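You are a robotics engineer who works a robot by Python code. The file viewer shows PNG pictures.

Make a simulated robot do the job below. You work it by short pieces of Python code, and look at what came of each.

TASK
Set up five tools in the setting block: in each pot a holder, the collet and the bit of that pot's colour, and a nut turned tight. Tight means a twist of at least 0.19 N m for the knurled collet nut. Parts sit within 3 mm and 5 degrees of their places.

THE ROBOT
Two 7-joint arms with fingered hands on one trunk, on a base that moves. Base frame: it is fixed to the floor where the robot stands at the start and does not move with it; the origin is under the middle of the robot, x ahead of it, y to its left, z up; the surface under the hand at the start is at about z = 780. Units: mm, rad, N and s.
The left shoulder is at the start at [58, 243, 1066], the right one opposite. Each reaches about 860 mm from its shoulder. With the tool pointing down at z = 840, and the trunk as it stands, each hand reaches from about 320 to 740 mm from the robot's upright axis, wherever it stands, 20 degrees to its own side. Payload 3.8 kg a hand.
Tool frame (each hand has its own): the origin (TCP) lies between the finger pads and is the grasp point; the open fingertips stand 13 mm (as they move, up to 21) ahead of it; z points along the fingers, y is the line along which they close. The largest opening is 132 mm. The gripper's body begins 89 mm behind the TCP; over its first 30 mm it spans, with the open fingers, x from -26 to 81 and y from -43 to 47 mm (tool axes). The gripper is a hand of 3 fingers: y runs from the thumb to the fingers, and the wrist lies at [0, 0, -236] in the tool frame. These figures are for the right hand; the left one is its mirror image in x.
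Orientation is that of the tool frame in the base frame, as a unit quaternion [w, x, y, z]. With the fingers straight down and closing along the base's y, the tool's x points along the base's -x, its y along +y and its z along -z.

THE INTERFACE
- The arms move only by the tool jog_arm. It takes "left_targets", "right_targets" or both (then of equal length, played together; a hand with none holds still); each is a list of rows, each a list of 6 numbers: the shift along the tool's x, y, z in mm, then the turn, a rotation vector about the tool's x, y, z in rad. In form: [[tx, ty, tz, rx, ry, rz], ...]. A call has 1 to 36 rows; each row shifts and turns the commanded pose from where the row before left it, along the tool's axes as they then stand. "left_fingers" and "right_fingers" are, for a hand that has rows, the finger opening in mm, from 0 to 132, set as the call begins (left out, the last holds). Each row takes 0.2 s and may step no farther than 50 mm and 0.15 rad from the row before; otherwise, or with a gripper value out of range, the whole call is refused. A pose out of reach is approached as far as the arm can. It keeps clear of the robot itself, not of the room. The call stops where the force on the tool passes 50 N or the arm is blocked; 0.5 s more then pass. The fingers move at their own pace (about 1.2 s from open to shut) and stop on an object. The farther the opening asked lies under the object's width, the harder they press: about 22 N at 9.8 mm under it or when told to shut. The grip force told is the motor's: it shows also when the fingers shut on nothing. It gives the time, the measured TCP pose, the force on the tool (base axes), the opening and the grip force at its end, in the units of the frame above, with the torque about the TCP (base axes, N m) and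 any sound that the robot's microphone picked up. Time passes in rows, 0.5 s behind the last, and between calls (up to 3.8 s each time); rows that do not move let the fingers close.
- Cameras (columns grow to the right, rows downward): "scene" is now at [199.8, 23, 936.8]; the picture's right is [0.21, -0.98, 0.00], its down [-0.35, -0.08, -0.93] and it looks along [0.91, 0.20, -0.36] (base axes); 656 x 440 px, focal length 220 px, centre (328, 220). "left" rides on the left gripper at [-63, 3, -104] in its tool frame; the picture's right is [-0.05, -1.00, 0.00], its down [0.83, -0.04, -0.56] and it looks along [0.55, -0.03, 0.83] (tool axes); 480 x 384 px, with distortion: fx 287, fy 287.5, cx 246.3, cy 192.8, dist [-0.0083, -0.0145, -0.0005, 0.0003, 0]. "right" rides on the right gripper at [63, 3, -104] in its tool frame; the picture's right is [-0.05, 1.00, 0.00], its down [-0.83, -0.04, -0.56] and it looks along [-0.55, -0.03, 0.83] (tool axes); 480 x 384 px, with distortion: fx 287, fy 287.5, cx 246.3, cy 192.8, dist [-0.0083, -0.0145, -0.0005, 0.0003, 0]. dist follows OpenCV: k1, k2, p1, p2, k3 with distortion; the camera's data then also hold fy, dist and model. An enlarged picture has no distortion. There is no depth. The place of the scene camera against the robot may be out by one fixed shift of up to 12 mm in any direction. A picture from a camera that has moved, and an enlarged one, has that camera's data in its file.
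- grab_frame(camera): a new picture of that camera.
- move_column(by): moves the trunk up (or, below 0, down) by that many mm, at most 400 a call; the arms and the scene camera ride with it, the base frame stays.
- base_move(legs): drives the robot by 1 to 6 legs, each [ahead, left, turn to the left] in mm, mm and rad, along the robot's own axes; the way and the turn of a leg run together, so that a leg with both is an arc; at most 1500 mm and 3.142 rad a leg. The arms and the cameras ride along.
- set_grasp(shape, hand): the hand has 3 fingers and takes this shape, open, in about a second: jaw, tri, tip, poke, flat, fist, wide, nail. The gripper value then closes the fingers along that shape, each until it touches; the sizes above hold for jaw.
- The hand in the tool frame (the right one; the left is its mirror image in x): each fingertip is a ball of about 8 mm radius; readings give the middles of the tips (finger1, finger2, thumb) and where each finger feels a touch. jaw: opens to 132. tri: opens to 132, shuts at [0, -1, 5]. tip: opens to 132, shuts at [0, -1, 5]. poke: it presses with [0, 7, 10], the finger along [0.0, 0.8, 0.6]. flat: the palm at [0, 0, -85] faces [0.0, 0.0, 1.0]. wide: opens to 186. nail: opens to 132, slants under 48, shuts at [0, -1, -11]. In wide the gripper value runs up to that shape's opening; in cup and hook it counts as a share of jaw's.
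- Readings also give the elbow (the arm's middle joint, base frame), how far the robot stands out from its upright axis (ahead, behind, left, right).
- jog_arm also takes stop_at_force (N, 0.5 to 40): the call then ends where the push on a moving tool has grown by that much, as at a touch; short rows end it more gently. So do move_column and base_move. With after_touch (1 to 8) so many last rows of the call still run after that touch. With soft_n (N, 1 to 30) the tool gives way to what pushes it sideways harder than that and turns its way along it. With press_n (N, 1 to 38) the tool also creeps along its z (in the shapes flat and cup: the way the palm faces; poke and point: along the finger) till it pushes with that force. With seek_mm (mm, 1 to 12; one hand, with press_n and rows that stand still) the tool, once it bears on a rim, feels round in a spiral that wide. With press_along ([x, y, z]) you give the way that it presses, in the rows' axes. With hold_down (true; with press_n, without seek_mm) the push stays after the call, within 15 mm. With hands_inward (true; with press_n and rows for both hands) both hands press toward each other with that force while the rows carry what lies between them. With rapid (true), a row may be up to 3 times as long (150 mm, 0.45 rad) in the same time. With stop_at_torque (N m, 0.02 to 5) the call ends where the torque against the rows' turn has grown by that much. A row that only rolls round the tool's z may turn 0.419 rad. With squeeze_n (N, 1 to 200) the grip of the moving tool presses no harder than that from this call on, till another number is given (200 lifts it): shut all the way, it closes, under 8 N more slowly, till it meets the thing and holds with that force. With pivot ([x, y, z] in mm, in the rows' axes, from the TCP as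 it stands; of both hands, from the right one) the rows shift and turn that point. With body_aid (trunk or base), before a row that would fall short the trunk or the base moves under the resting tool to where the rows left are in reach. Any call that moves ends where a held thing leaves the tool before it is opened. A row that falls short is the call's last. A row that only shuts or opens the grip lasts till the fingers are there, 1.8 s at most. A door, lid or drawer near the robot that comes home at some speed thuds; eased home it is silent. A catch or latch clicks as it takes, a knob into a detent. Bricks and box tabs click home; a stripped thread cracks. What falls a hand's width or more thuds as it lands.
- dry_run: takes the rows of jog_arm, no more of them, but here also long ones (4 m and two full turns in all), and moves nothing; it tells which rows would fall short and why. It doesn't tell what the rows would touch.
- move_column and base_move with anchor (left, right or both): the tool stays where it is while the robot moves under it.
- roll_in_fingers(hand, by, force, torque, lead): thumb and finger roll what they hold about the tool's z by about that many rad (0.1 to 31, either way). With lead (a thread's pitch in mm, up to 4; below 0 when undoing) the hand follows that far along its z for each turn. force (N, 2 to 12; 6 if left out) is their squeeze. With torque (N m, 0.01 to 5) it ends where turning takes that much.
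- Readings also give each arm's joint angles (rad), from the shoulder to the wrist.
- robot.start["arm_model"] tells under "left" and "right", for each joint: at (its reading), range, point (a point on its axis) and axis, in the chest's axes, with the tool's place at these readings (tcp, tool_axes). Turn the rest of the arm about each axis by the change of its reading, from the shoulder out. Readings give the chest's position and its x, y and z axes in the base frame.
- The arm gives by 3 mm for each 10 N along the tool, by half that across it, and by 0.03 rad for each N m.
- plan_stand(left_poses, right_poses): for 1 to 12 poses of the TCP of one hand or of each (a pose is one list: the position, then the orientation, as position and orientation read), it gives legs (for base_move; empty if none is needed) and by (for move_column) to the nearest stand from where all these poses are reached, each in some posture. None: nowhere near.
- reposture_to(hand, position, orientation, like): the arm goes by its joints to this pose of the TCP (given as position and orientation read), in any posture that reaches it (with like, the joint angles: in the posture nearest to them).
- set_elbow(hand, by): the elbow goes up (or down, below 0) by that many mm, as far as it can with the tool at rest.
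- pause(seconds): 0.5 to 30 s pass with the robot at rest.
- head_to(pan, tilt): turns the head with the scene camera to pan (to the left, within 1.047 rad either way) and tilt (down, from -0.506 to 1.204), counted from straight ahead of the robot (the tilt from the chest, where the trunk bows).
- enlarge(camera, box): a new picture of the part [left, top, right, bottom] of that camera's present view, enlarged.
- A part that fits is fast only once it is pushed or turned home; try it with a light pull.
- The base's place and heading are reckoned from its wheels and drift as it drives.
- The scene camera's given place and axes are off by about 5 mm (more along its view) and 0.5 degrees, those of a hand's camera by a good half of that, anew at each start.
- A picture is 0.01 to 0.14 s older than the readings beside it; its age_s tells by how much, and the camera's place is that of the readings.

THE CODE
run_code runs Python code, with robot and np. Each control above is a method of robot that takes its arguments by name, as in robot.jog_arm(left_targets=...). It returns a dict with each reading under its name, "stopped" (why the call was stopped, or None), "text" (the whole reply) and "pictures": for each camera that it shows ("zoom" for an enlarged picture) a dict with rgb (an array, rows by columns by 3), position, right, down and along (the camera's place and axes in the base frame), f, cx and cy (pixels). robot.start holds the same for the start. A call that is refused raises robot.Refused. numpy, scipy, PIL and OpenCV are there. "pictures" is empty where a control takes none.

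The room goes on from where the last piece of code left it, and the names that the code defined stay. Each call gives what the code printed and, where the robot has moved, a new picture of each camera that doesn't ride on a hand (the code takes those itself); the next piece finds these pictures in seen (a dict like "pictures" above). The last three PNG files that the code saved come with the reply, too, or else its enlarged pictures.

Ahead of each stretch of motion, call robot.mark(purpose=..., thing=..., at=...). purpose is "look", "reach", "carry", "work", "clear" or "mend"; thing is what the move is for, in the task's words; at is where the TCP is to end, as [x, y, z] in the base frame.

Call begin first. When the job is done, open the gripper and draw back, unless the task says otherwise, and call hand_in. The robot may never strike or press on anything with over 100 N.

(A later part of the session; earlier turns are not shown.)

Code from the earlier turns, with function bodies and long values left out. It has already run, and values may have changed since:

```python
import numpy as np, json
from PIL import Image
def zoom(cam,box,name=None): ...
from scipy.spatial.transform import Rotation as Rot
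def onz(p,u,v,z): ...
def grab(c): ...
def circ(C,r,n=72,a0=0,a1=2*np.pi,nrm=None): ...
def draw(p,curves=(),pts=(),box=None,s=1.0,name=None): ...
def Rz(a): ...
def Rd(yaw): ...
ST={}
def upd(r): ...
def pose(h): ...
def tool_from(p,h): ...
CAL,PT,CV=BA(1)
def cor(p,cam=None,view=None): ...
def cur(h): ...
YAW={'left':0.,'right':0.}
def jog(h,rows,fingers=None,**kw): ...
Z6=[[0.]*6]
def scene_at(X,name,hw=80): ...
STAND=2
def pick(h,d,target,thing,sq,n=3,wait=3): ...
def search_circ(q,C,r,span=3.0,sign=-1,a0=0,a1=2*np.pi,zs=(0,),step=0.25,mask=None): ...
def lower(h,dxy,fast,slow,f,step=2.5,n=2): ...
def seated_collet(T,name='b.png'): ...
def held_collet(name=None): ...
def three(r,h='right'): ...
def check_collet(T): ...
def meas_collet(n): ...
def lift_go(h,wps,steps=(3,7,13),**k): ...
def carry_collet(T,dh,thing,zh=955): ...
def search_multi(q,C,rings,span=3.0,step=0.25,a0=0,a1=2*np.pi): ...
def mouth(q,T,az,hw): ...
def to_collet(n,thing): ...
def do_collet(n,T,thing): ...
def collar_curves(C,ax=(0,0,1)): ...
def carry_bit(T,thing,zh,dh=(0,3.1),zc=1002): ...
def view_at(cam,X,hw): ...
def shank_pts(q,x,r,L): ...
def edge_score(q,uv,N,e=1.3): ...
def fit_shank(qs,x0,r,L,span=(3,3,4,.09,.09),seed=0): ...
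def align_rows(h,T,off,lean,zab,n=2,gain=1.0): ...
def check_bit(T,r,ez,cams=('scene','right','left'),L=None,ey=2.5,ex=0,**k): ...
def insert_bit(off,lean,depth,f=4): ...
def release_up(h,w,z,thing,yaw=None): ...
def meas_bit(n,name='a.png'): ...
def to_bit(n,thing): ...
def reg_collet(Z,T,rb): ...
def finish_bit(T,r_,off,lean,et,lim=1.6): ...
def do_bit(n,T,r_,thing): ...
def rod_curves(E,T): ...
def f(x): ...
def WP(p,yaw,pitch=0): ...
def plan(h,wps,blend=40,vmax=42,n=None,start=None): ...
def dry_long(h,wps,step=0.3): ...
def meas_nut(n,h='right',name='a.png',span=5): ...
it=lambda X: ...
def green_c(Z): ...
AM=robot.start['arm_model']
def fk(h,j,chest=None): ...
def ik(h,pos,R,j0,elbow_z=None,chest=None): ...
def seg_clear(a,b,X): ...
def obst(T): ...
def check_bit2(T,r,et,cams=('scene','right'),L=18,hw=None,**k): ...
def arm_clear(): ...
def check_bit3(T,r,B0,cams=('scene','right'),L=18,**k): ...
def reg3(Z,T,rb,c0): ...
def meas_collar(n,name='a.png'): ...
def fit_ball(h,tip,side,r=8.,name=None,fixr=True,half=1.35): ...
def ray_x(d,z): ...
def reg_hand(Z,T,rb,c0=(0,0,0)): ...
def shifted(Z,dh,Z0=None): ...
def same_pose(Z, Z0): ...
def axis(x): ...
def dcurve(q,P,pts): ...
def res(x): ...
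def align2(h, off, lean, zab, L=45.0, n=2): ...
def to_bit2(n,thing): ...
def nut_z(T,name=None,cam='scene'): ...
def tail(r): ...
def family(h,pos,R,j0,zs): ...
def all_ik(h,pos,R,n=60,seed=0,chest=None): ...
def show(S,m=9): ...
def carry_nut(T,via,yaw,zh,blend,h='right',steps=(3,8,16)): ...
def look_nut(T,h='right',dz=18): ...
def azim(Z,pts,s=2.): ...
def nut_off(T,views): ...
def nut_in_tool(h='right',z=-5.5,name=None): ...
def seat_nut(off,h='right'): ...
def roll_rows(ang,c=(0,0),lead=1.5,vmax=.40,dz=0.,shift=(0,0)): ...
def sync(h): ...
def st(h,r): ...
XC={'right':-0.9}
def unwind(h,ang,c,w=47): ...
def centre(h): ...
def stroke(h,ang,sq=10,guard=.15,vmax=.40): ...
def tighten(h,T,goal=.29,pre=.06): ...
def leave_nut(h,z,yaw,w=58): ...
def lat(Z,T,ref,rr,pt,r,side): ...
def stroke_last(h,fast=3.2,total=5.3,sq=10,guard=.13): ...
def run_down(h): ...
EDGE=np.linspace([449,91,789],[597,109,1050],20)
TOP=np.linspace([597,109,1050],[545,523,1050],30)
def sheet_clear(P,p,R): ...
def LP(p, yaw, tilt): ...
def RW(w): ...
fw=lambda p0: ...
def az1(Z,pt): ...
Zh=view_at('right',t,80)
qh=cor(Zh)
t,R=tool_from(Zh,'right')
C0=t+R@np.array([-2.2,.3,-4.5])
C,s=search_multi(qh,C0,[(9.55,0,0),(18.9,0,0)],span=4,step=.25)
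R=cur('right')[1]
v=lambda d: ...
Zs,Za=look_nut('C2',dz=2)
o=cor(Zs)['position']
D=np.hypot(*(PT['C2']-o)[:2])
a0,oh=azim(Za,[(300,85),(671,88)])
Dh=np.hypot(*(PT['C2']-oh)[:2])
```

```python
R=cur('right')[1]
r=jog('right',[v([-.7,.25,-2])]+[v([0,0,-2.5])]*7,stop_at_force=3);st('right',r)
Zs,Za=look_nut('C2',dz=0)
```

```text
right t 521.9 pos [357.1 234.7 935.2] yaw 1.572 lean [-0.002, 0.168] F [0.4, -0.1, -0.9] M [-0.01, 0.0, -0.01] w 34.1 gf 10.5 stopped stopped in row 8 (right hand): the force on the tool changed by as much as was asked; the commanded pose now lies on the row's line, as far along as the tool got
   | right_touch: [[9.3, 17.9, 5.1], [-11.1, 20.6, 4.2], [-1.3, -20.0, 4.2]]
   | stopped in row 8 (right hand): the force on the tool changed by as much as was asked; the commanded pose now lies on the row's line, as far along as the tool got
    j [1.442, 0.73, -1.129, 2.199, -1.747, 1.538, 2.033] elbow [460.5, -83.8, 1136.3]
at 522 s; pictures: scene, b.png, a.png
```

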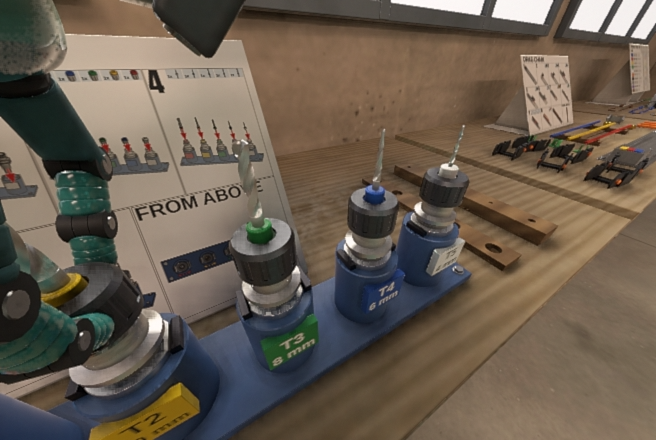

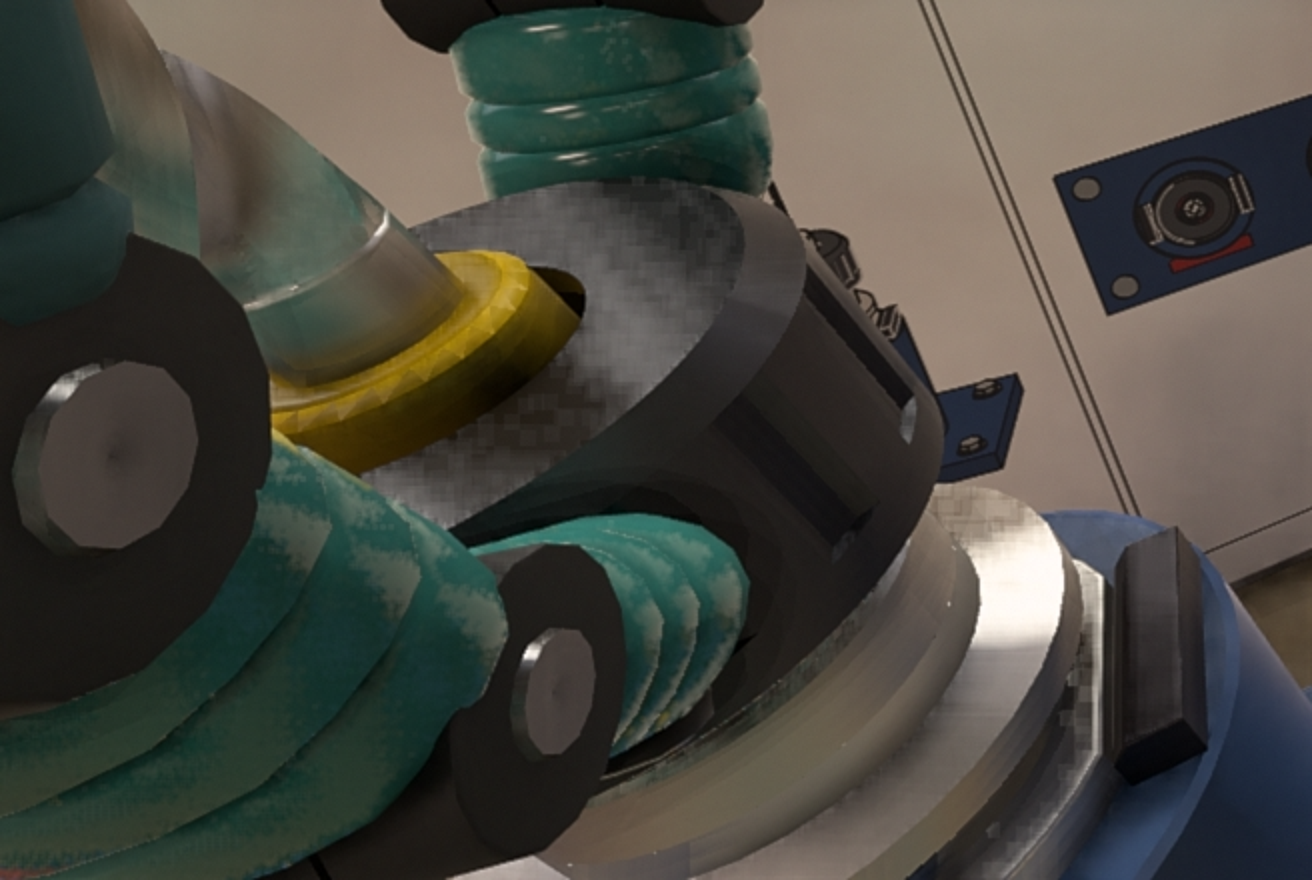

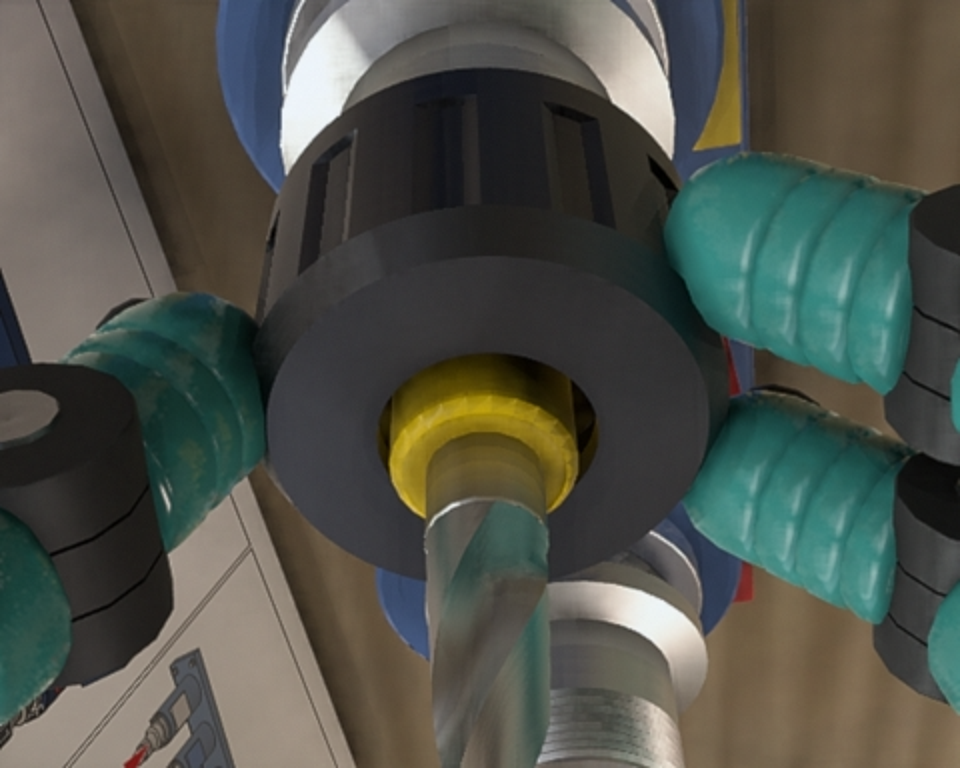

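```python
t,R=cur('right');N=t+R@np.array([-1.9,.6,-4.5]);Rn=Rd(YAW['right']);tn=N-Rn@np.array([0,.5,-4.3])
rv=Rot.from_matrix(R.T@Rn).as_rotvec();rows=list(Z6);p,Q=t,R
for u in(.45,1):
    Qn=R@Rot.from_rotvec(rv*u).as_matrix();pn=t+(tn-t)*u;rows.append(np.r_[Q.T@(pn-p),Rot.from_matrix(Q.T@Qn).as_rotvec()].tolist());p,Q=pn,Qn
rows+=roll_rows(-4.75,(0,.5),lead=0)
dr=robot.dry_run(right_targets=rows+roll_rows(5.35,(0,.5)))['text'];print(len(rows),dr[:500])
if dr.startswith('every row'):
    robot.mark(purpose='work',thing='nut',at=[float(tn[0]),float(tn[1]),930.])
    r=jog('right',rows,fingers=49);sync('right');st('right',r)
    j7=r['right_joint angles'][6]
    r=stroke('right',min(5.35,2.68-j7));sync('right')
    Zs,Za=look_nut('C2',dz=0)
```

```text
16 every row is in reach
right fingertips at the last pose, as now bent (base frame): [[331.0, 238.0, 928.0], [343.0, 259.0, 928.0], [379.0, 220.0, 930.0]]
right t 526.3 pos [357.7 233.6 935.5] yaw 0.042 lean [-0.002, 0.006] F [0.6, 0.3, 0.2] M [-0.04, -0.03, 0.01] w 48.0 gf 0.1 stopped None
    j [1.6, 0.66, -1.262, 2.084, -1.618, 1.566, -2.707] elbow [468.4, -46.9, 1173.8]
    nut in tool [3.2 2.5] r 18.76 s 0.87
right t 530.2 pos [355.  234.9 934.1] yaw 0.965 lean [0.006, -0.003] F [-0.6, -5.4, 0.7] M [-0.06, -0.03, 0.05] w 35.4 gf 10.5 stopped None
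   | right_touch: [[7.8, 18.6, 4.7], [-10.5, 21.5, 5.4], [-1.2, -18.8, 3.4]]
    j [1.504, 0.611, -1.162, 2.079, -1.674, 1.688, 2.658] elbow [467.6, -41.0, 1139.7]
at 530 s; pictures: scene, b.png, a.png
```

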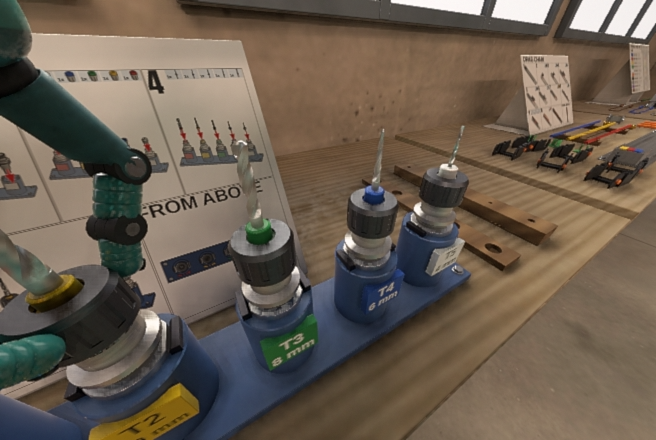

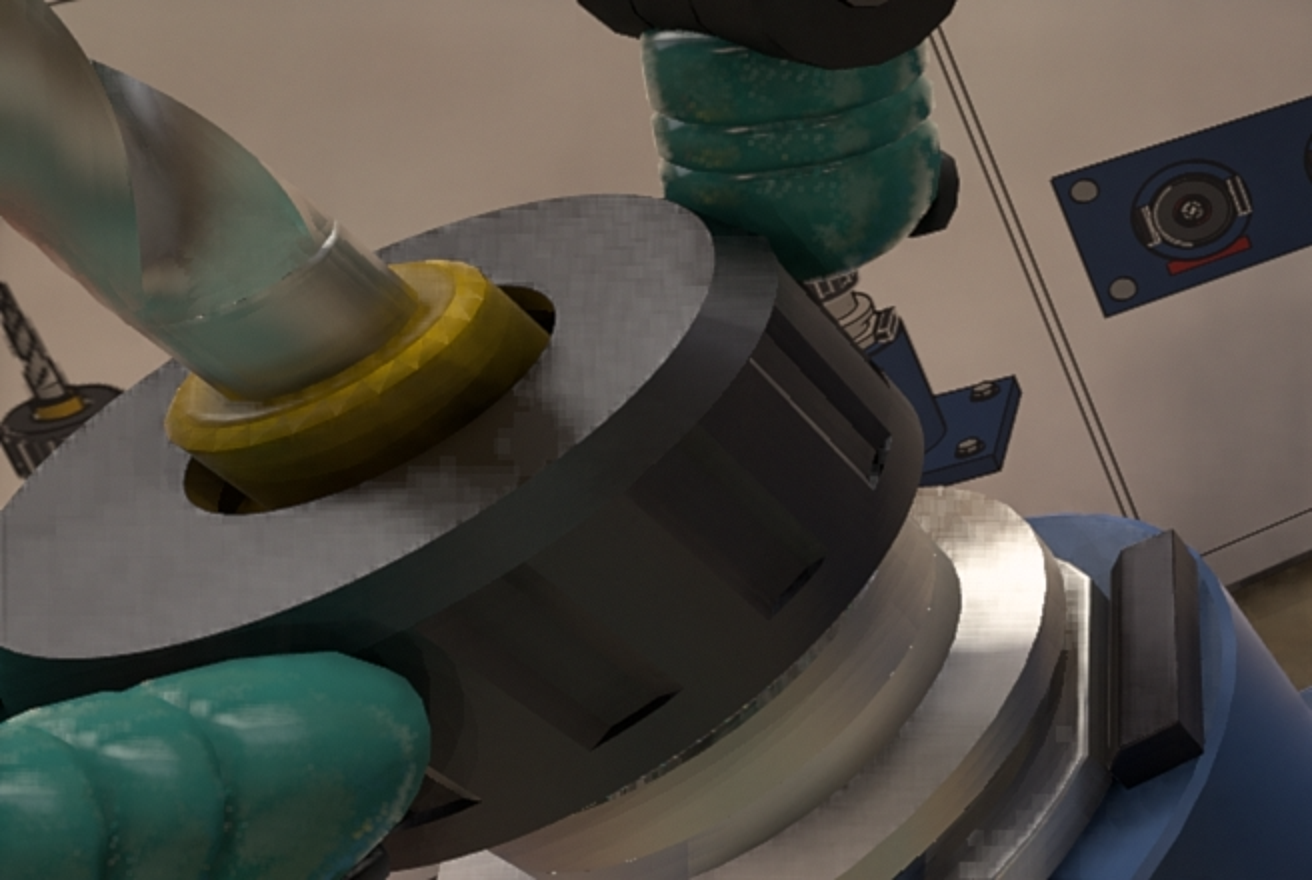

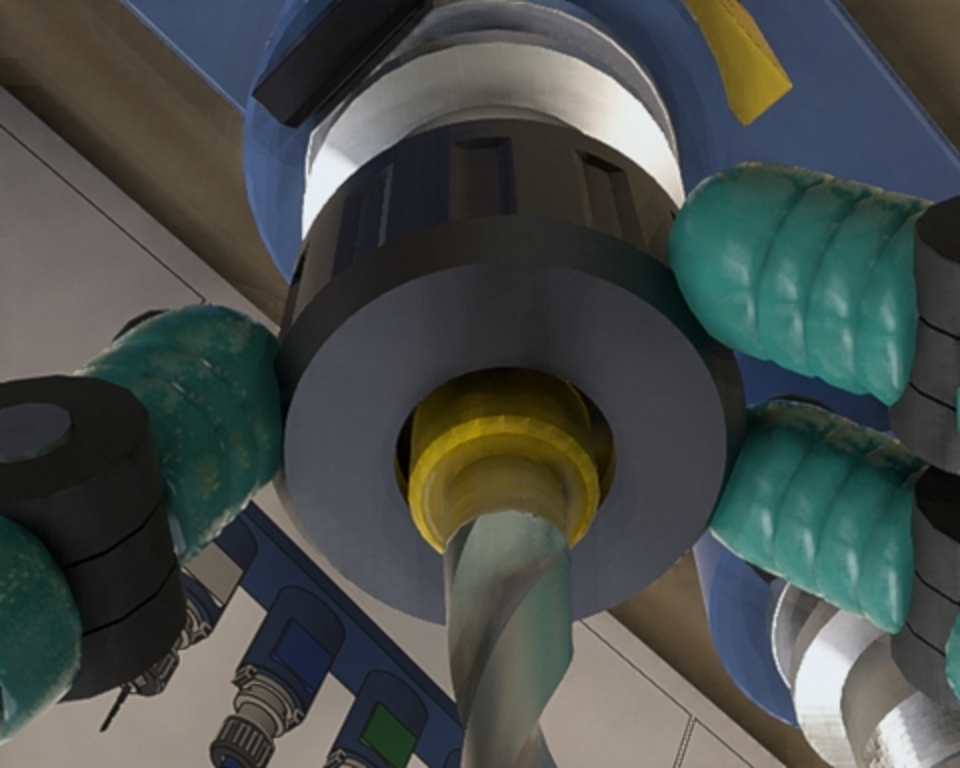

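```python
def centre(h):
    c,rr,s=nut_in_tool(h);o=np.array([63 if h=='right' else -63,3,-104.]);k=np.clip(19.12/rr,.975,1.025)
    c=o+(c-o)*(1+(k-1)*.7);z=c[2];c=c[:2]-[XC[h],0];print('    nut in tool',c.round(1),'z %.1f r %.2f s %.2f'%(z,rr,s));return c if s>.55 else np.array([0,.5])
def stroke(h,ang,sq=10,guard=.15,vmax=.40,drift=(0,-1.2)):
    c=centre(h);d=c-[0,.5];d=d*(np.abs(d)>.5);sh=(cur(h)[1].T@np.array([*drift,0]))[:2]
    rows=[[float(d[0]),float(d[1]),0,0,0,0]]*(1 if d.any() else 0)+Z6+roll_rows(ang,c-d,vmax=vmax,shift=sh)
    r=jog(h,rows,fingers=0,squeeze_n=sq,stop_at_torque=guard);st(h,r);return r
def run_down(h,fast=3.2):
    for k in range(3):
        r=unwind(h,5.35,centre(h),w=48)
        if r['stopped']: print('unwind stopped');return r
        r=stroke(h,5.35) if k<2 else stroke_last(h,fast=fast);sync(h)
        if r['stopped']: break
    print('stroke',k,'j7',r[h+'_joint angles'][6]);return r
r=run_down('right',fast=2.3)
Zs,Za=look_nut('C2',dz=0)
```

```text
nut in tool [-2.5  1. ] z -4.3 r 18.79 s 0.84
right t 535.4 pos [354.  236.5 933.4] yaw 0.040 lean [0.004, -0.004] F [0.6, 0.3, 0.9] M [0.02, -0.01, 0.0] w 47.8 gf 0.0 stopped None
    nut in tool [-0.2 -0.6] z -4.0 r 18.71 s 0.87
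right t 539.2 pos [355.8 234.3 931.9] yaw 0.968 lean [-0.001, -0.003] F [-0.3, 0.5, 0.5] M [0.0, 0.01, 0.03] w 36.2 gf 10.3 stopped None
   | right_touch: [[7.9, 18.3, 5.0], [-8.4, 20.1, 5.1], [0.4, -20.7, 4.5]]
    j [1.496, 0.611, -1.155, 2.077, -1.679, 1.689, 2.648] elbow [465.5, -41.1, 1137.2]
    nut in tool [-0.1  0. ] z -4.2 r 18.77 s 0.83
right t 543.6 pos [355.9 234.3 931.7] yaw 0.042 lean [-0.0, 0.002] F [-0.1, -0.4, -0.3] M [0.02, 0.02, -0.01] w 48.3 gf 0.0 stopped None
    nut in tool [1.1 1.5] z -4.4 r 18.81 s 0.87
right t 547.3 pos [354.4 233.7 929.8] yaw 0.968 lean [0.0, -0.004] F [-0.9, -3.4, 0.6] M [-0.02, 0.0, 0.02] w 35.3 gf 9.6 stopped None
   | right_touch: [[7.1, 18.6, 4.7], [-10.1, 20.6, 5.1], [-1.8, -20.2, 3.7]]
    j [1.491, 0.609, -1.159, 2.079, -1.681, 1.689, 2.651] elbow [461.8, -41.8, 1135.8]
    nut in tool [-2.2  0.3] z -4.4 r 18.81 s 0.81
right t 551.8 pos [357.1 235.3 930.8] yaw 0.042 lean [0.0, -0.004] F [0.2, 0.2, 0.0] M [0.02, 0.0, 0.04] w 48.2 gf 0.1 stopped None
    nut in tool [1.  1.9] z -4.2 r 18.75 s 0.86
right t 557.0 pos [357.1 235.4 929.8] yaw 2.094 lean [0.008, -0.007] F [2.4, -1.7, -0.2] M [0.05, -0.02, -0.06] w 35.2 gf 10.3 stopped stopped in row 24 (right hand): the torque grew by the amount asked; the commanded pose is now the measured one
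   | right_touch: [[7.9, 17.4, 4.4], [-8.7, 19.7, 4.9], [0.8, -20.2, 4.2]]
   | stopped in row 24 (right hand): the torque grew by the amount asked; the commanded pose is now the measured one
    j [1.524, 0.618, -1.194, 2.072, -1.672, 1.655, 1.525] elbow [465.9, -41.0, 1145.5]
stroke 2 j7 1.525
at 557 s; pictures: scene, b.png, a.png
```

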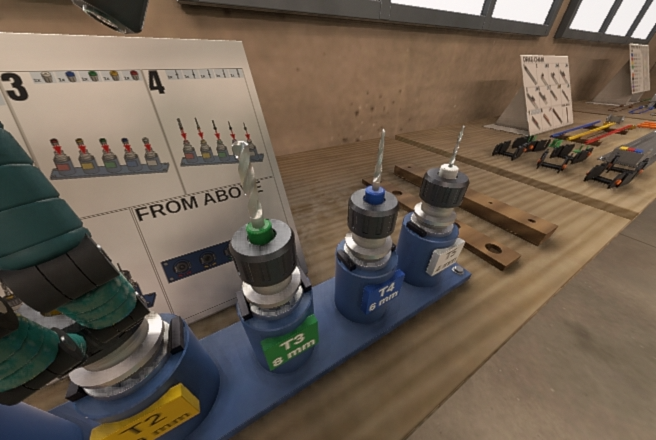

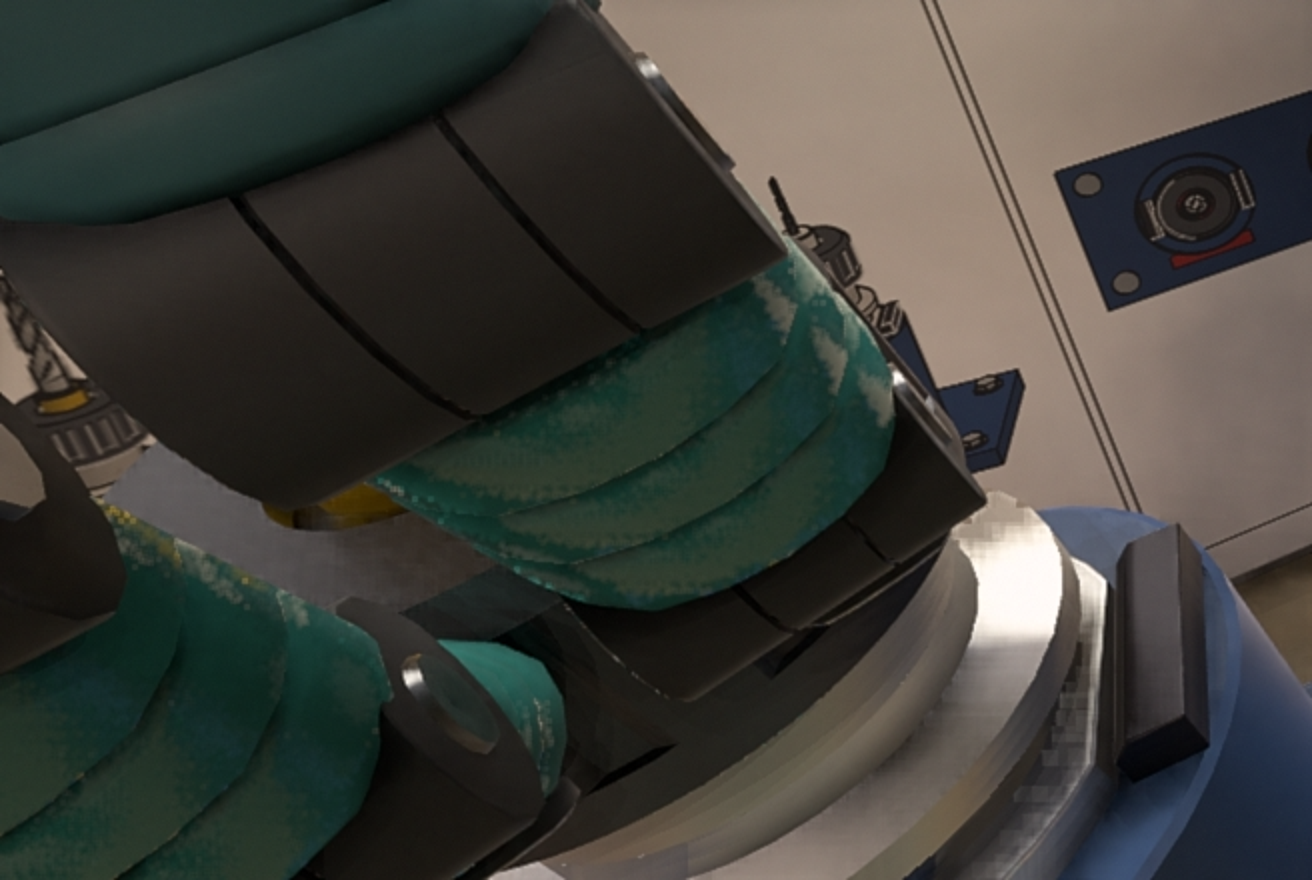

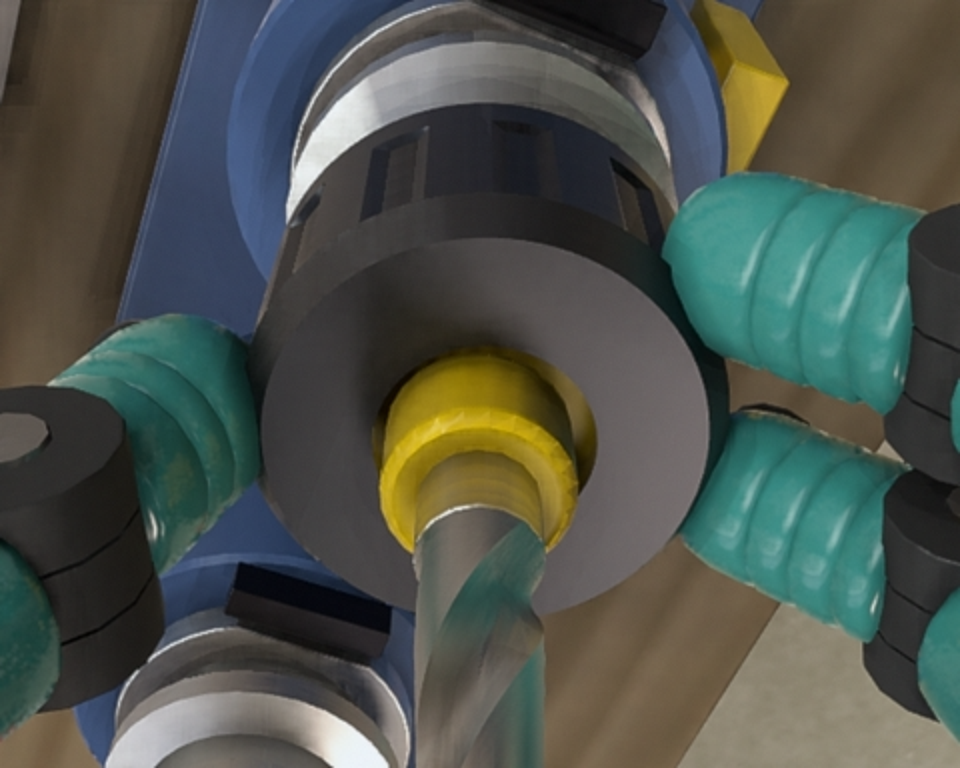

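```python
r=tighten('right','C2',pre=.04)
```

```text
right t 557.7 pos [357.2 235.4 929.7] yaw 2.059 lean [0.009, -0.005] F [3.4, -0.3, 0.1] M [0.02, -0.01, 0.11] w 34.4 gf 22.2 stopped None
   | right_touch: [[9.1, 19.0, 4.2], [-8.7, 19.6, 4.6], [-0.1, -19.6, 3.4]]
right t 559.0 pos [357.2 235.2 929.6] yaw 1.979 lean [0.01, -0.007] F [1.4, -0.1, -0.4] M [-0.02, 0.04, 0.17] w 34.7 gf 22.3 stopped stopped in row 3 (right hand): the torque grew by the amount asked; the commanded pose is now the measured one
   | right_touch: [[8.8, 18.8, 3.7], [-8.9, 20.3, 4.6], [1.7, -20.2, 4.1]]
   | stopped in row 3 (right hand): the torque grew by the amount asked; the commanded pose is now the measured one
    start M 0.11, turned 0.080 j7 1.641 None
at 559 s; pictures: scene, c.png
```

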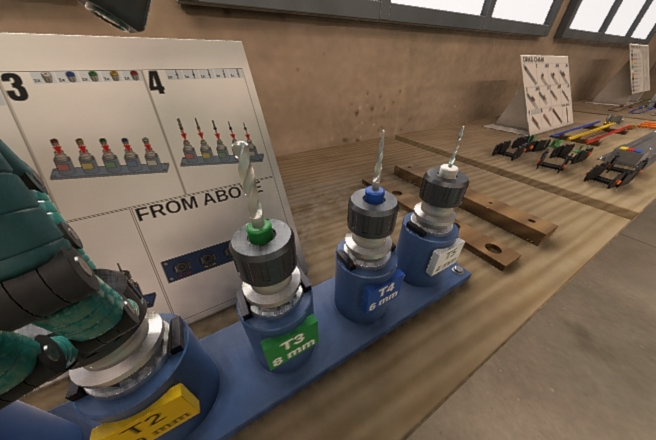

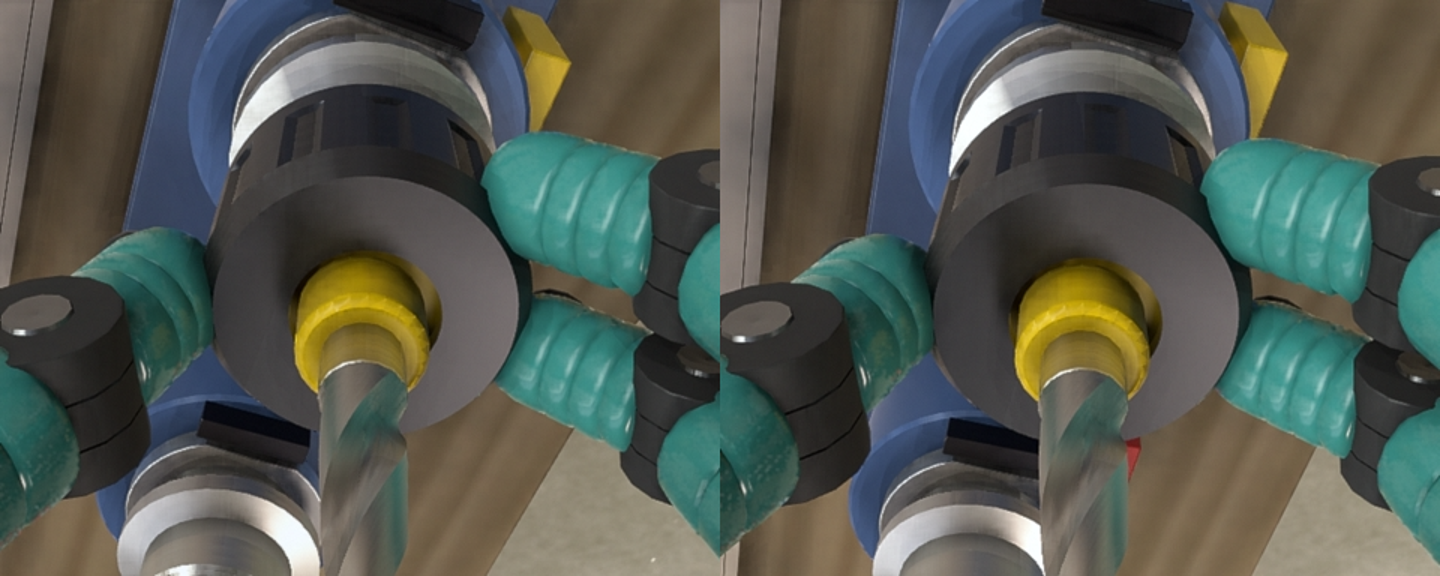

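```python
bx,by_,bh=ST['robot x, y, heading'];cp=np.array(ST['chest position']);cA=np.array(ST['chest axes']).T
cl=Rz(-bh)@(cp-[bx,by_,0]);cAl=Rz(-bh)@cA
def chest_at(x,y,h):return (Rz(h)@cl+[x,y,0],Rz(h)@cAl)
print(cl,np.round(AM['left']['range'],2).tolist(),ST['left_joint angles'])
LE=np.linspace([399,508,789],[545,523,1050],20);SH=np.vstack([EDGE,TOP,LE])
def quat(R):q=Rot.from_matrix(R).as_quat();return [float(q[3]),*map(float,q[:3])]
def LPl(p,yaw,tilt):return LP(p,yaw,-tilt)   # left hand: positive tilt takes the wrist to its camera's side
for st_ in((-5,540,-1.15),(-20,600,-1.2),(-20,600,-.95),(0,480,-1.0),(250,985,-1.9)):
    ch=chest_at(*st_);print(st_,'shoulder',fk('left',np.array(ST['left_joint angles']),ch)[2][1].round(0))
    for yaw,tl in((1.57,0),(2.4,.2),(2.4,.35),(2.8,.3)):
        w=LPl([827,527.6,805],yaw,tl);R=RW(w);S=all_ik('left',np.array(w[:3]),R,n=14,chest=ch)
        S=[s for s in S if s[0][5]>0]
        print('   n5',yaw,tl,'wrist',(np.array(w[:3])-236*R[:,2]).round(0),len(S),[(int(s[1][2]),int(sheet_clear(fk('left',s[0],ch)[2],np.array(w[:3]),R)[0]),round(float(s[2]),2)) for s in S])
    S=all_ik('left',np.array([346,333,930.]),Rd(1.0),n=14,chest=ch);print('   T1',[(int(s[1][2]),round(float(s[2]),2)) for s in S if s[0][5]>0])
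w=LPl([827,527.6,805],2.4,.25)
print(robot.plan_stand(left_poses=[[*w[:3],*quat(RW(w))],[346,333,930,*quat(Rd(1.0))],[346,333,1040,*quat(Rd(1.0))]])['text'])
```

```text
[  -3.23    1.74 1174.  ] [[-1.15, 2.97], [-0.4, 2.57], [-2.57, 2.57], [0.03, 2.51], [-2.86, 2.86], [-2.01, 2.01], [-3.0, 3.0]] [1.508, 1.477, -0.96, 2.121, -1.274, 1.698, 0.852]
(-5, 540, -1.15) shoulder [ 229.  602. 1185.]
   n5 1.57 0 wrist [ 827.  528. 1041.] 6 [(1079, 77, 0.41), (1089, 85, 0.41), (1106, 95, 0.41), (1115, 61, 0.17), (1121, 101, 0.42), (1144, 103, 0.41)]
   n5 2.4 0.2 wrist [ 792.  559. 1036.] 6 [(1028, 125, 0.53), (1066, 141, 0.69), (1113, 152, 0.87), (1128, 154, 0.87), (1166, 157, 0.89), (1203, 152, 0.36)]
   n5 2.4 0.35 wrist [ 767.  582. 1027.] 5 [(994, 141, 0.51), (1045, 160, 0.8), (1083, 166, 0.95), (1120, 170, 1.05), (1219, 162, 0.35)]
   n5 2.8 0.3 wrist [ 761.  551. 1030.] 3 [(984, 118, 0.27), (1041, 140, 0.7), (1127, 153, 1.05)]
   T1 [(1066, 0.08), (1101, 0.18), (1112, 0.18), (1196, 0.16), (1359, 0.0), (1387, 0.02)]
(-20, 600, -1.2) shoulder [ 217.  650. 1185.]
   n5 1.57 0 wrist [ 827.  528. 1041.] 0 []
   n5 2.4 0.2 wrist [ 792.  559. 1036.] 6 [(1043, 125, 0.54), (1066, 137, 0.69), (1110, 148, 0.7), (1128, 150, 0.7), (1156, 150, 0.71), (1181, 142, 0.35)]
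   n5 2.4 0.35 wrist [ 767.  582. 1027.] 5 [(1003, 145, 0.45), (1050, 163, 0.82), (1121, 172, 0.93), (1138, 172, 0.94), (1205, 160, 0.38)]
   n5 2.8 0.3 wrist [ 761.  551. 1030.] 3 [(1002, 124, 0.29), (1053, 143, 0.73), (1140, 154, 0.96)]
   T1 [(1100, 0.2), (1113, 0.25), (1125, 0.29), (1205, 0.34), (1279, 0.03), (1336, 0.0), (1337, 0.34)]
(-20, 600, -0.95) shoulder [ 197.  707. 1185.]
   n5 1.57 0 wrist [ 827.  528. 1041.] 0 []
   n5 2.4 0.2 wrist [ 792.  559. 1036.] 0 []
   n5 2.4 0.35 wrist [ 767.  582. 1027.] 5 [(1029, 128, 0.23), (1046, 143, 0.59), (1073, 153, 0.64), (1078, 154, 0.65), (1168, 147, 0.27)]
   n5 2.8 0.3 wrist [ 761.  551. 1030.] 3 [(1048, 119, 0.4), (1078, 132, 0.64), (1170, 128, 0.22)]
   T1 [(1112, 0.24), (1115, 0.25), (1214, 0.58), (1353, 0.35)]
(0, 480, -1.0) shoulder [ 222.  576. 1185.]
   n5 1.57 0 wrist [ 827.  528. 1041.] 7 [(1095, 58, 0.25), (1098, 62, 0.25), (1103, 67, 0.26), (1109, 71, 0.26), (1110, 58, 0.2), (1119, 76, 0.27), (1122, 75, 0.26)]
   n5 2.4 0.2 wrist [ 792.  559. 1036.] 5 [(1031, 107, 0.53), (1038, 112, 0.57), (1064, 124, 0.68), (1094, 133, 0.81), (1194, 142, 0.36)]
   n5 2.4 0.35 wrist [ 767.  582. 1027.] 5 [(1008, 132, 0.61), (1010, 133, 0.63), (1049, 146, 0.81), (1116, 157, 1.0), (1210, 154, 0.39)]
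   n5 2.8 0.3 wrist [ 761.  551. 1030.] 4 [(1005, 115, 0.45), (1053, 130, 0.76), (1119, 141, 1.02), (1217, 144, 0.29)]
   T1 [(1088, 0.11), (1105, 0.1), (1186, 0.09), (1322, 0.07), (1351, 0.0), (1355, 0.1)]
(250, 985, -1.9) shoulder [ 463.  870. 1185.]
   n5 1.57 0 wrist [ 827.  528. 1041.] 5 [(1050, 277, 0.43), (1079, 53, 0.49), (1087, 279, 0.57), (1142, 279, 0.78), (1230, 274, 0.73)]
   n5 2.4 0.2 wrist [ 792.  559. 1036.] 4 [(945, 247, 0.22), (1022, 250, 0.48), (1232, 250, 0.46), (1258, 249, 0.0)]
   n5 2.4 0.35 wrist [ 767.  582. 1027.] 3 [(922, 230, 0.15), (1002, 231, 0.48), (1199, 231, 0.43)]
   n5 2.8 0.3 wrist [ 761.  551. 1030.] 5 [(985, 218, 0.33), (989, 218, 0.34), (1252, 218, 0.66), (1263, 217, 0.0), (1290, 208, 0.15)]
   T1 [(1126, 0.28), (1127, 0.28), (1136, 0.31), (1150, 0.37), (1301, 0.16)]
legs: [[75.0, 225.0, 0.0], [0.0, 0.0, -1.047]]
by: -200.0
at 559 s; pictures: scene
```

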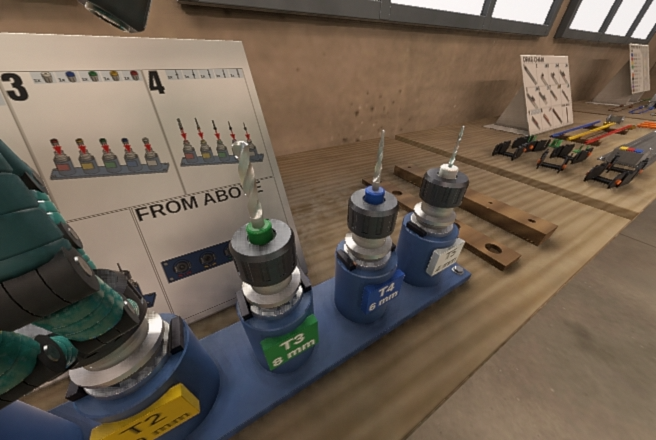

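```python
import linecache
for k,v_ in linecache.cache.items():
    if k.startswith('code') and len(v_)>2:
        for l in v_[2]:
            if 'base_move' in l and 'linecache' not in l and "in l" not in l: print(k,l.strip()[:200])
r=leave_nut('right',1045,YAW['right']+.4);st('right',r)
scene_at(PT['C2']+[0,0,0],'c.png',100)
p,_=pose('right');robot.mark(purpose='look',thing='nut',at=p.tolist())
r=upd(robot.head_to(pan=0.85,tilt=1.0));tail(r)
S=grab('scene');Image.fromarray(S['rgb']).resize((1312,880),Image.BICUBIC).save('a.png');print(S['position'],S['along'])
```

```text
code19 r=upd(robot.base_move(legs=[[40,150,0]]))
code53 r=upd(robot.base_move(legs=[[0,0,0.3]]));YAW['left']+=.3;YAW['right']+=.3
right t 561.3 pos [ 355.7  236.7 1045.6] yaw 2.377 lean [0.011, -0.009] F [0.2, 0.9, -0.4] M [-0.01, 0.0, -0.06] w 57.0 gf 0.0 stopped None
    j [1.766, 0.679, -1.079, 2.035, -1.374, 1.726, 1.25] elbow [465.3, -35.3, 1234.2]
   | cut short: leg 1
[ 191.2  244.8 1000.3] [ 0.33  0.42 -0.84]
at 563 s; pictures: scene, c.png, a.png
```

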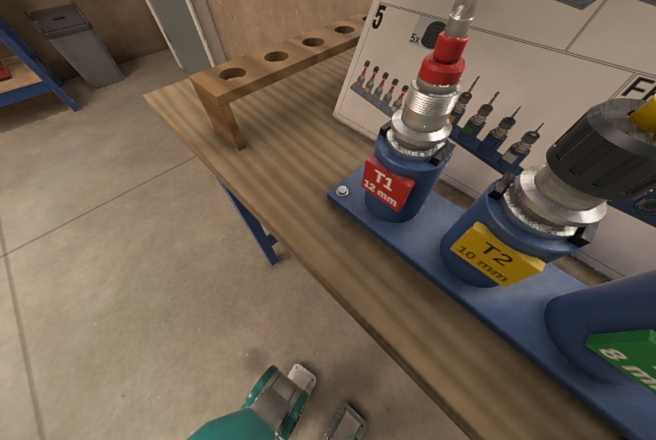

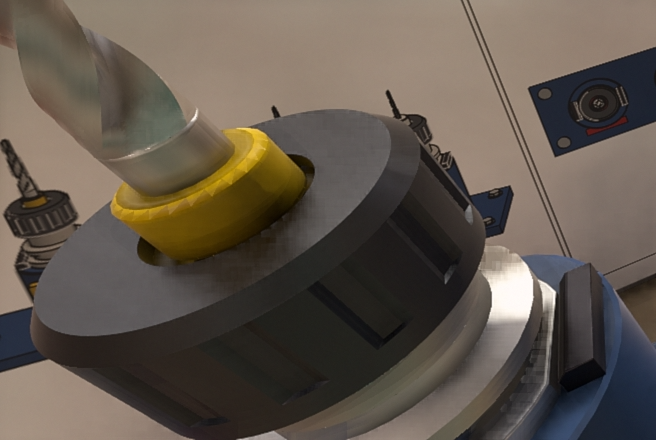

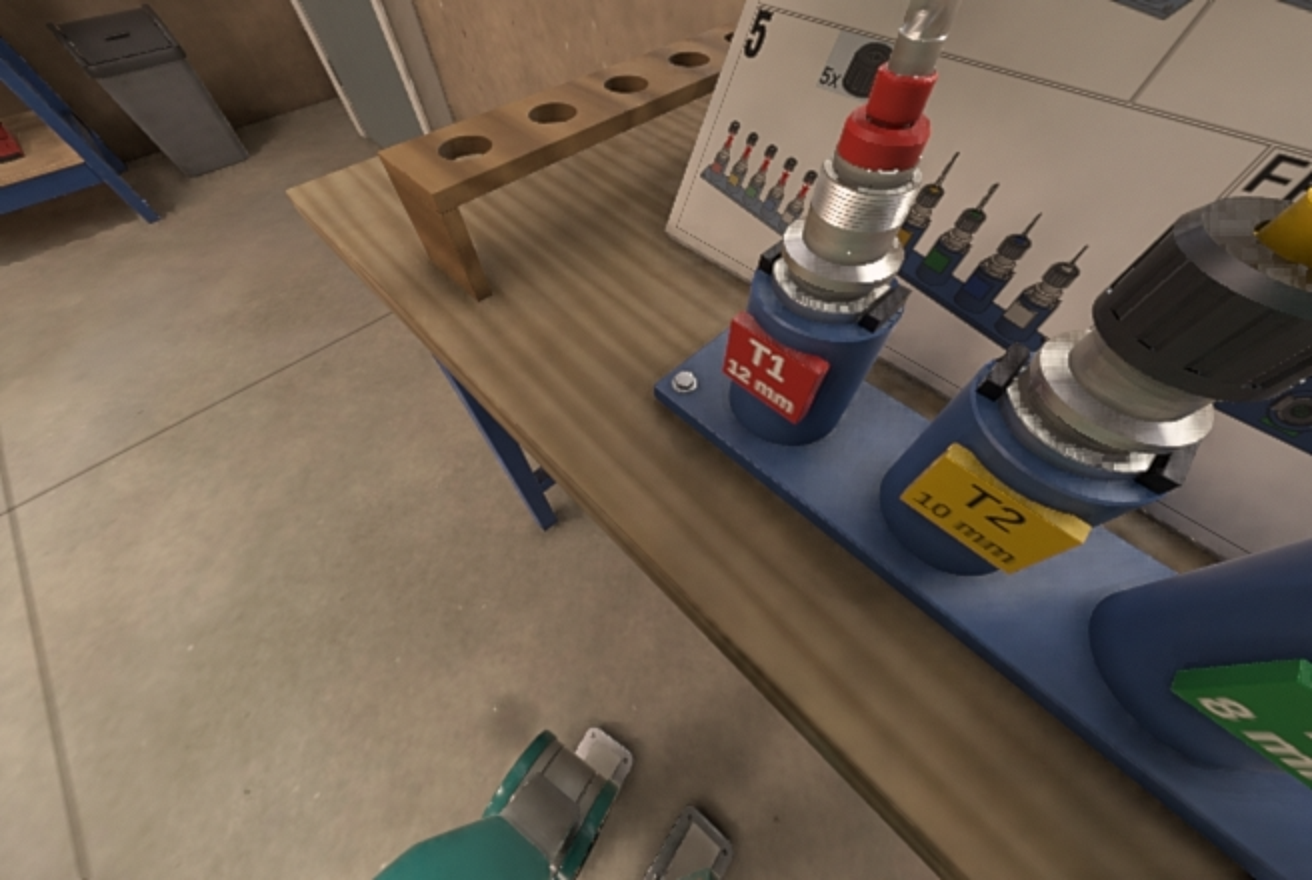

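```python
print(r['text'][-700:])
q=cor(dict(S,stand=STAND),'scene')
for nm,(u,v_),z in(('leg foot',(547,529),0),('leg foot r',(557,521),0),('toe L',(598,729),20),('toe L2',(632,752),20),('toe R',(692,806),20),('toe R2',(733,845),20),('table corner',(287,191),781.5),('edge',(520,440),781.5),('edge2',(935,840),781.5),('rack corner',(378,153),860),('rack corner2',(437,200),860),('bin',(190,178),0),('bench leg',(155,222),0),('door',(400,150),0)):
    print(nm,onz(q,u/2,v_/2,z).round(0))
Z=zoom('scene',[170,320,400,440]);Image.fromarray(Z['rgb']).save('b.png')
```

```text
ion: [355.8, 236.9, 1045.6]
right_orientation: [0.001, 0.928, -0.373, 0.007]
right_contact_force: [-0.9, -0.2, -0.1]
right_moment: [0.0, 0.0, -0.01]
right_grip_width: 57.0
right_finger_force: 0.1
right_shape: tip
right_fingertips: [[11.8, 36.2, 4.2], [-12.8, 36.5, 5.4], [-0.3, -38.2, 3.9]]
right_joint angles: [1.766, 0.679, -1.079, 2.035, -1.375, 1.726, 1.251]
right_elbow: [465.3, -35.3, 1234.2]
trunk travel left (down, up): [-470.0, 12.0]
robot x, y, heading: [36.2, 148.3, 0.301]
stands out: [446.0, 280.0, 577.0, 365.0]
chest position: [32.2, 149.0, 1174.3]
chest axes: [[0.9396, 0.2927, -0.1775], [-0.2974, 0.9547, 0.0], [0.1694, 0.0528, 0.9841]]
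head pan, tilt: [0.6, 1.002]
cut short: leg 1
leg foot [226. 723.   0.]
leg foot r [255. 726.   0.]
toe L [101. 317.  20.]
toe L2 [130. 251.  20.]
toe R [166. 127.  20.]
toe R2 [187.  48.  20.]
table corner [182. 777. 782.]
edge [218. 411. 782.]
edge2 [252. 168. 782.]
rack corner [242. 593. 860.]
rack corner2 [250. 520. 860.]
bin [-183. 3103.    0.]
bench leg [-348. 2804.    0.]
door [ 634. 2772.    0.]
at 563 s; pictures: b.png
```

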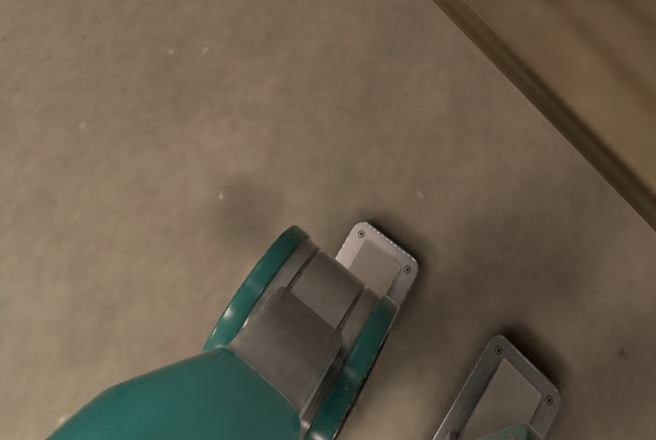

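```python
A=grab('left');B=grab('right');print(A['position'],A['along'],B['position'],B['along'])
Image.fromarray(A['rgb']).resize((960,768),Image.BICUBIC).save('a.png');Image.fromarray(B['rgb']).resize((960,768),Image.BICUBIC).save('b.png')
```

```text
[ 302.8  583.4 1162.5] [ 0.1  -0.55 -0.83] [ 397.   191.2 1151. ] [-0.37  0.4  -0.84]
at 563 s; pictures: a.png, b.png
```

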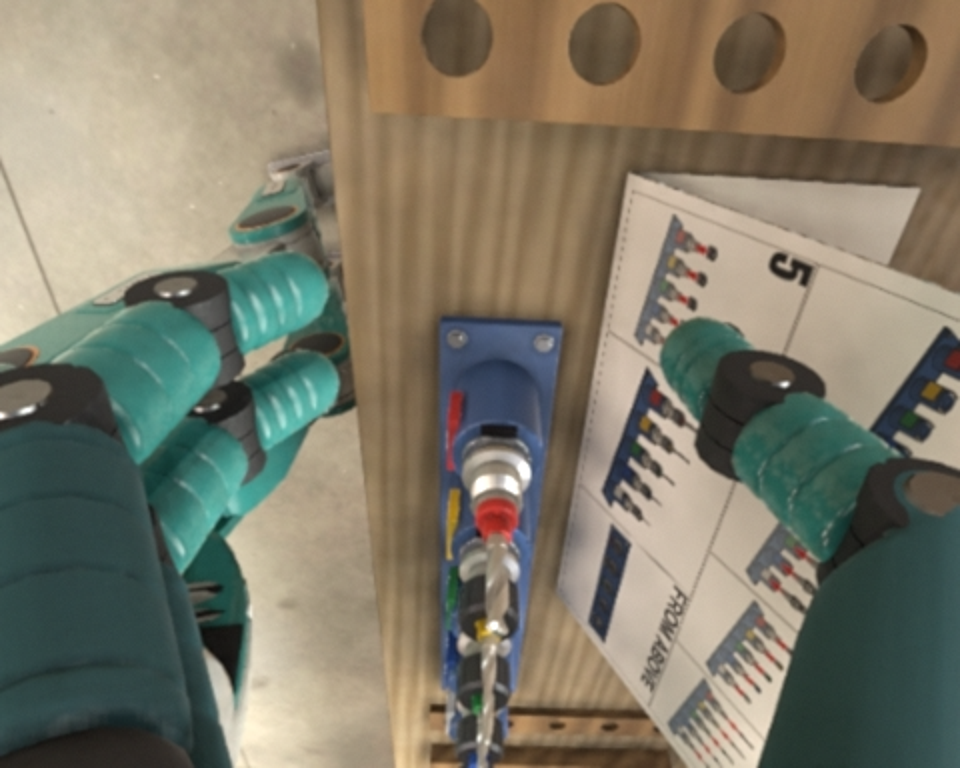

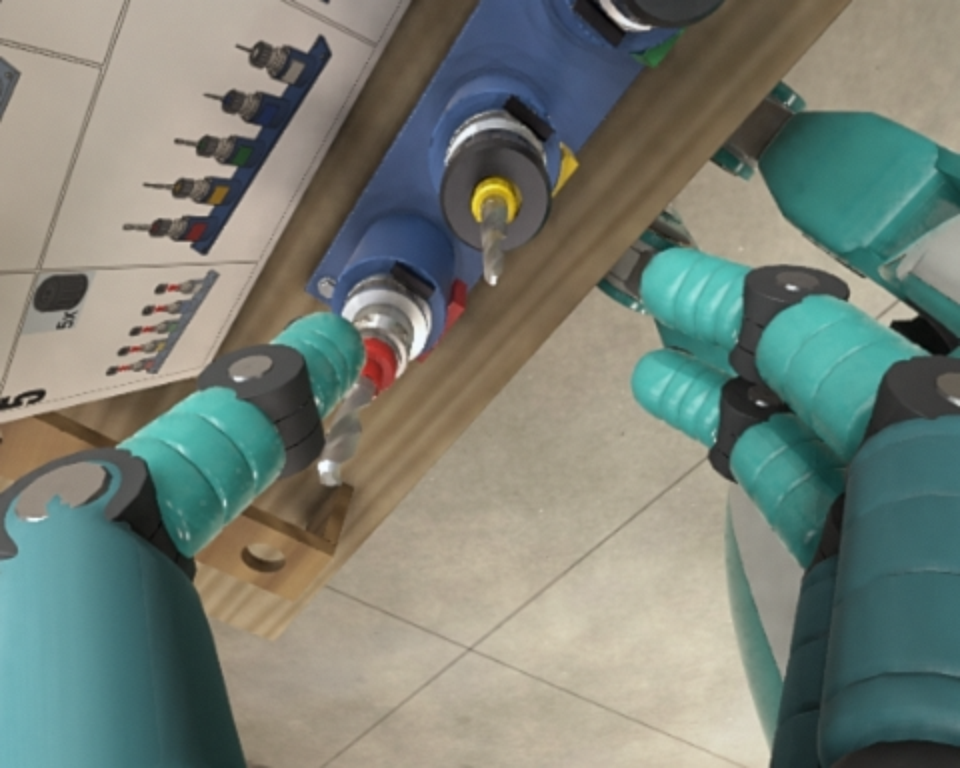

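```python
bx,by_,bh=ST['robot x, y, heading'];tx,ty,th=-12.,560.,-1.1
def arc_leg(tx,ty,th):
    bx,by_,bh=ST['robot x, y, heading'];D=th-bh;c=Rz(-(bh+D/2))@np.array([tx-bx,ty-by_,0]);k=(D/2)/np.sin(D/2) if abs(D)>1e-6 else 1
    return [float(c[0]*k),float(c[1]*k),float(D)]
leg=arc_leg(tx,ty,th);print(leg)
robot.mark(purpose='reach',thing='nut',at=[827.,527.6,805.])
r=upd(robot.base_move(legs=[leg]));print(r['text'])
for h in YAW: YAW[h]+=r['robot x, y, heading'][2]-bh;sync(h)
A=grab('left');Image.fromarray(A['rgb']).resize((960,768),Image.BICUBIC).save('a.png')
```

```text
[-222.2760849240317, 391.7987413587407, -1.401]
time_s: 571.4
left_position: [410.2, 375.3, 1060.5]
left_orientation: [-0.002, -0.179, 0.984, 0.0]
left_contact_force: [-1.2, -0.1, -0.4]
left_moment: [0.0, -0.01, 0.0]
left_grip_width: 70.4
left_finger_force: 0.0
left_shape: jaw
left_fingertips: [[-12.0, 42.9, 4.9], [11.6, 43.6, 4.7], [0.0, -44.0, 3.8]]
left_joint angles: [1.506, 1.477, -0.962, 2.121, -1.274, 1.696, 0.852]
left_elbow: [526.9, 649.0, 1248.9]
right_position: [142.8, 266.4, 1045.5]
right_orientation: [-0.006, -0.499, 0.866, -0.006]
right_contact_force: [-0.1, -0.4, 1.2]
right_moment: [-0.03, 0.03, 0.0]
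right_grip_width: 57.0
right_finger_force: 0.0
right_shape: tip
right_fingertips: [[11.8, 36.2, 4.2], [-12.8, 36.5, 5.4], [-0.3, -38.2, 3.9]]
right_joint angles: [1.766, 0.679, -1.079, 2.035, -1.375, 1.726, 1.251]
right_elbow: [-94.7, 95.0, 1230.4]
trunk travel left (down, up): [-470.0, 11.0]
robot x, y, heading: [-17.4, 551.5, -1.028]
stands out: [446.0, 280.0, 577.0, 365.0]
chest position: [-18.3, 559.4, 1174.2]
chest axes: [[0.5085, -0.8426, -0.1775], [0.8562, 0.5167, 0.0], [0.0917, -0.152, 0.9841]]
head pan, tilt: [0.6, 1.002]
stops so far: 1
stopped in leg 1: the robot was blocked (the scanner: something stands in the base's way); the commanded pose is now the measured one
at 571 s; pictures: scene, a.png
```

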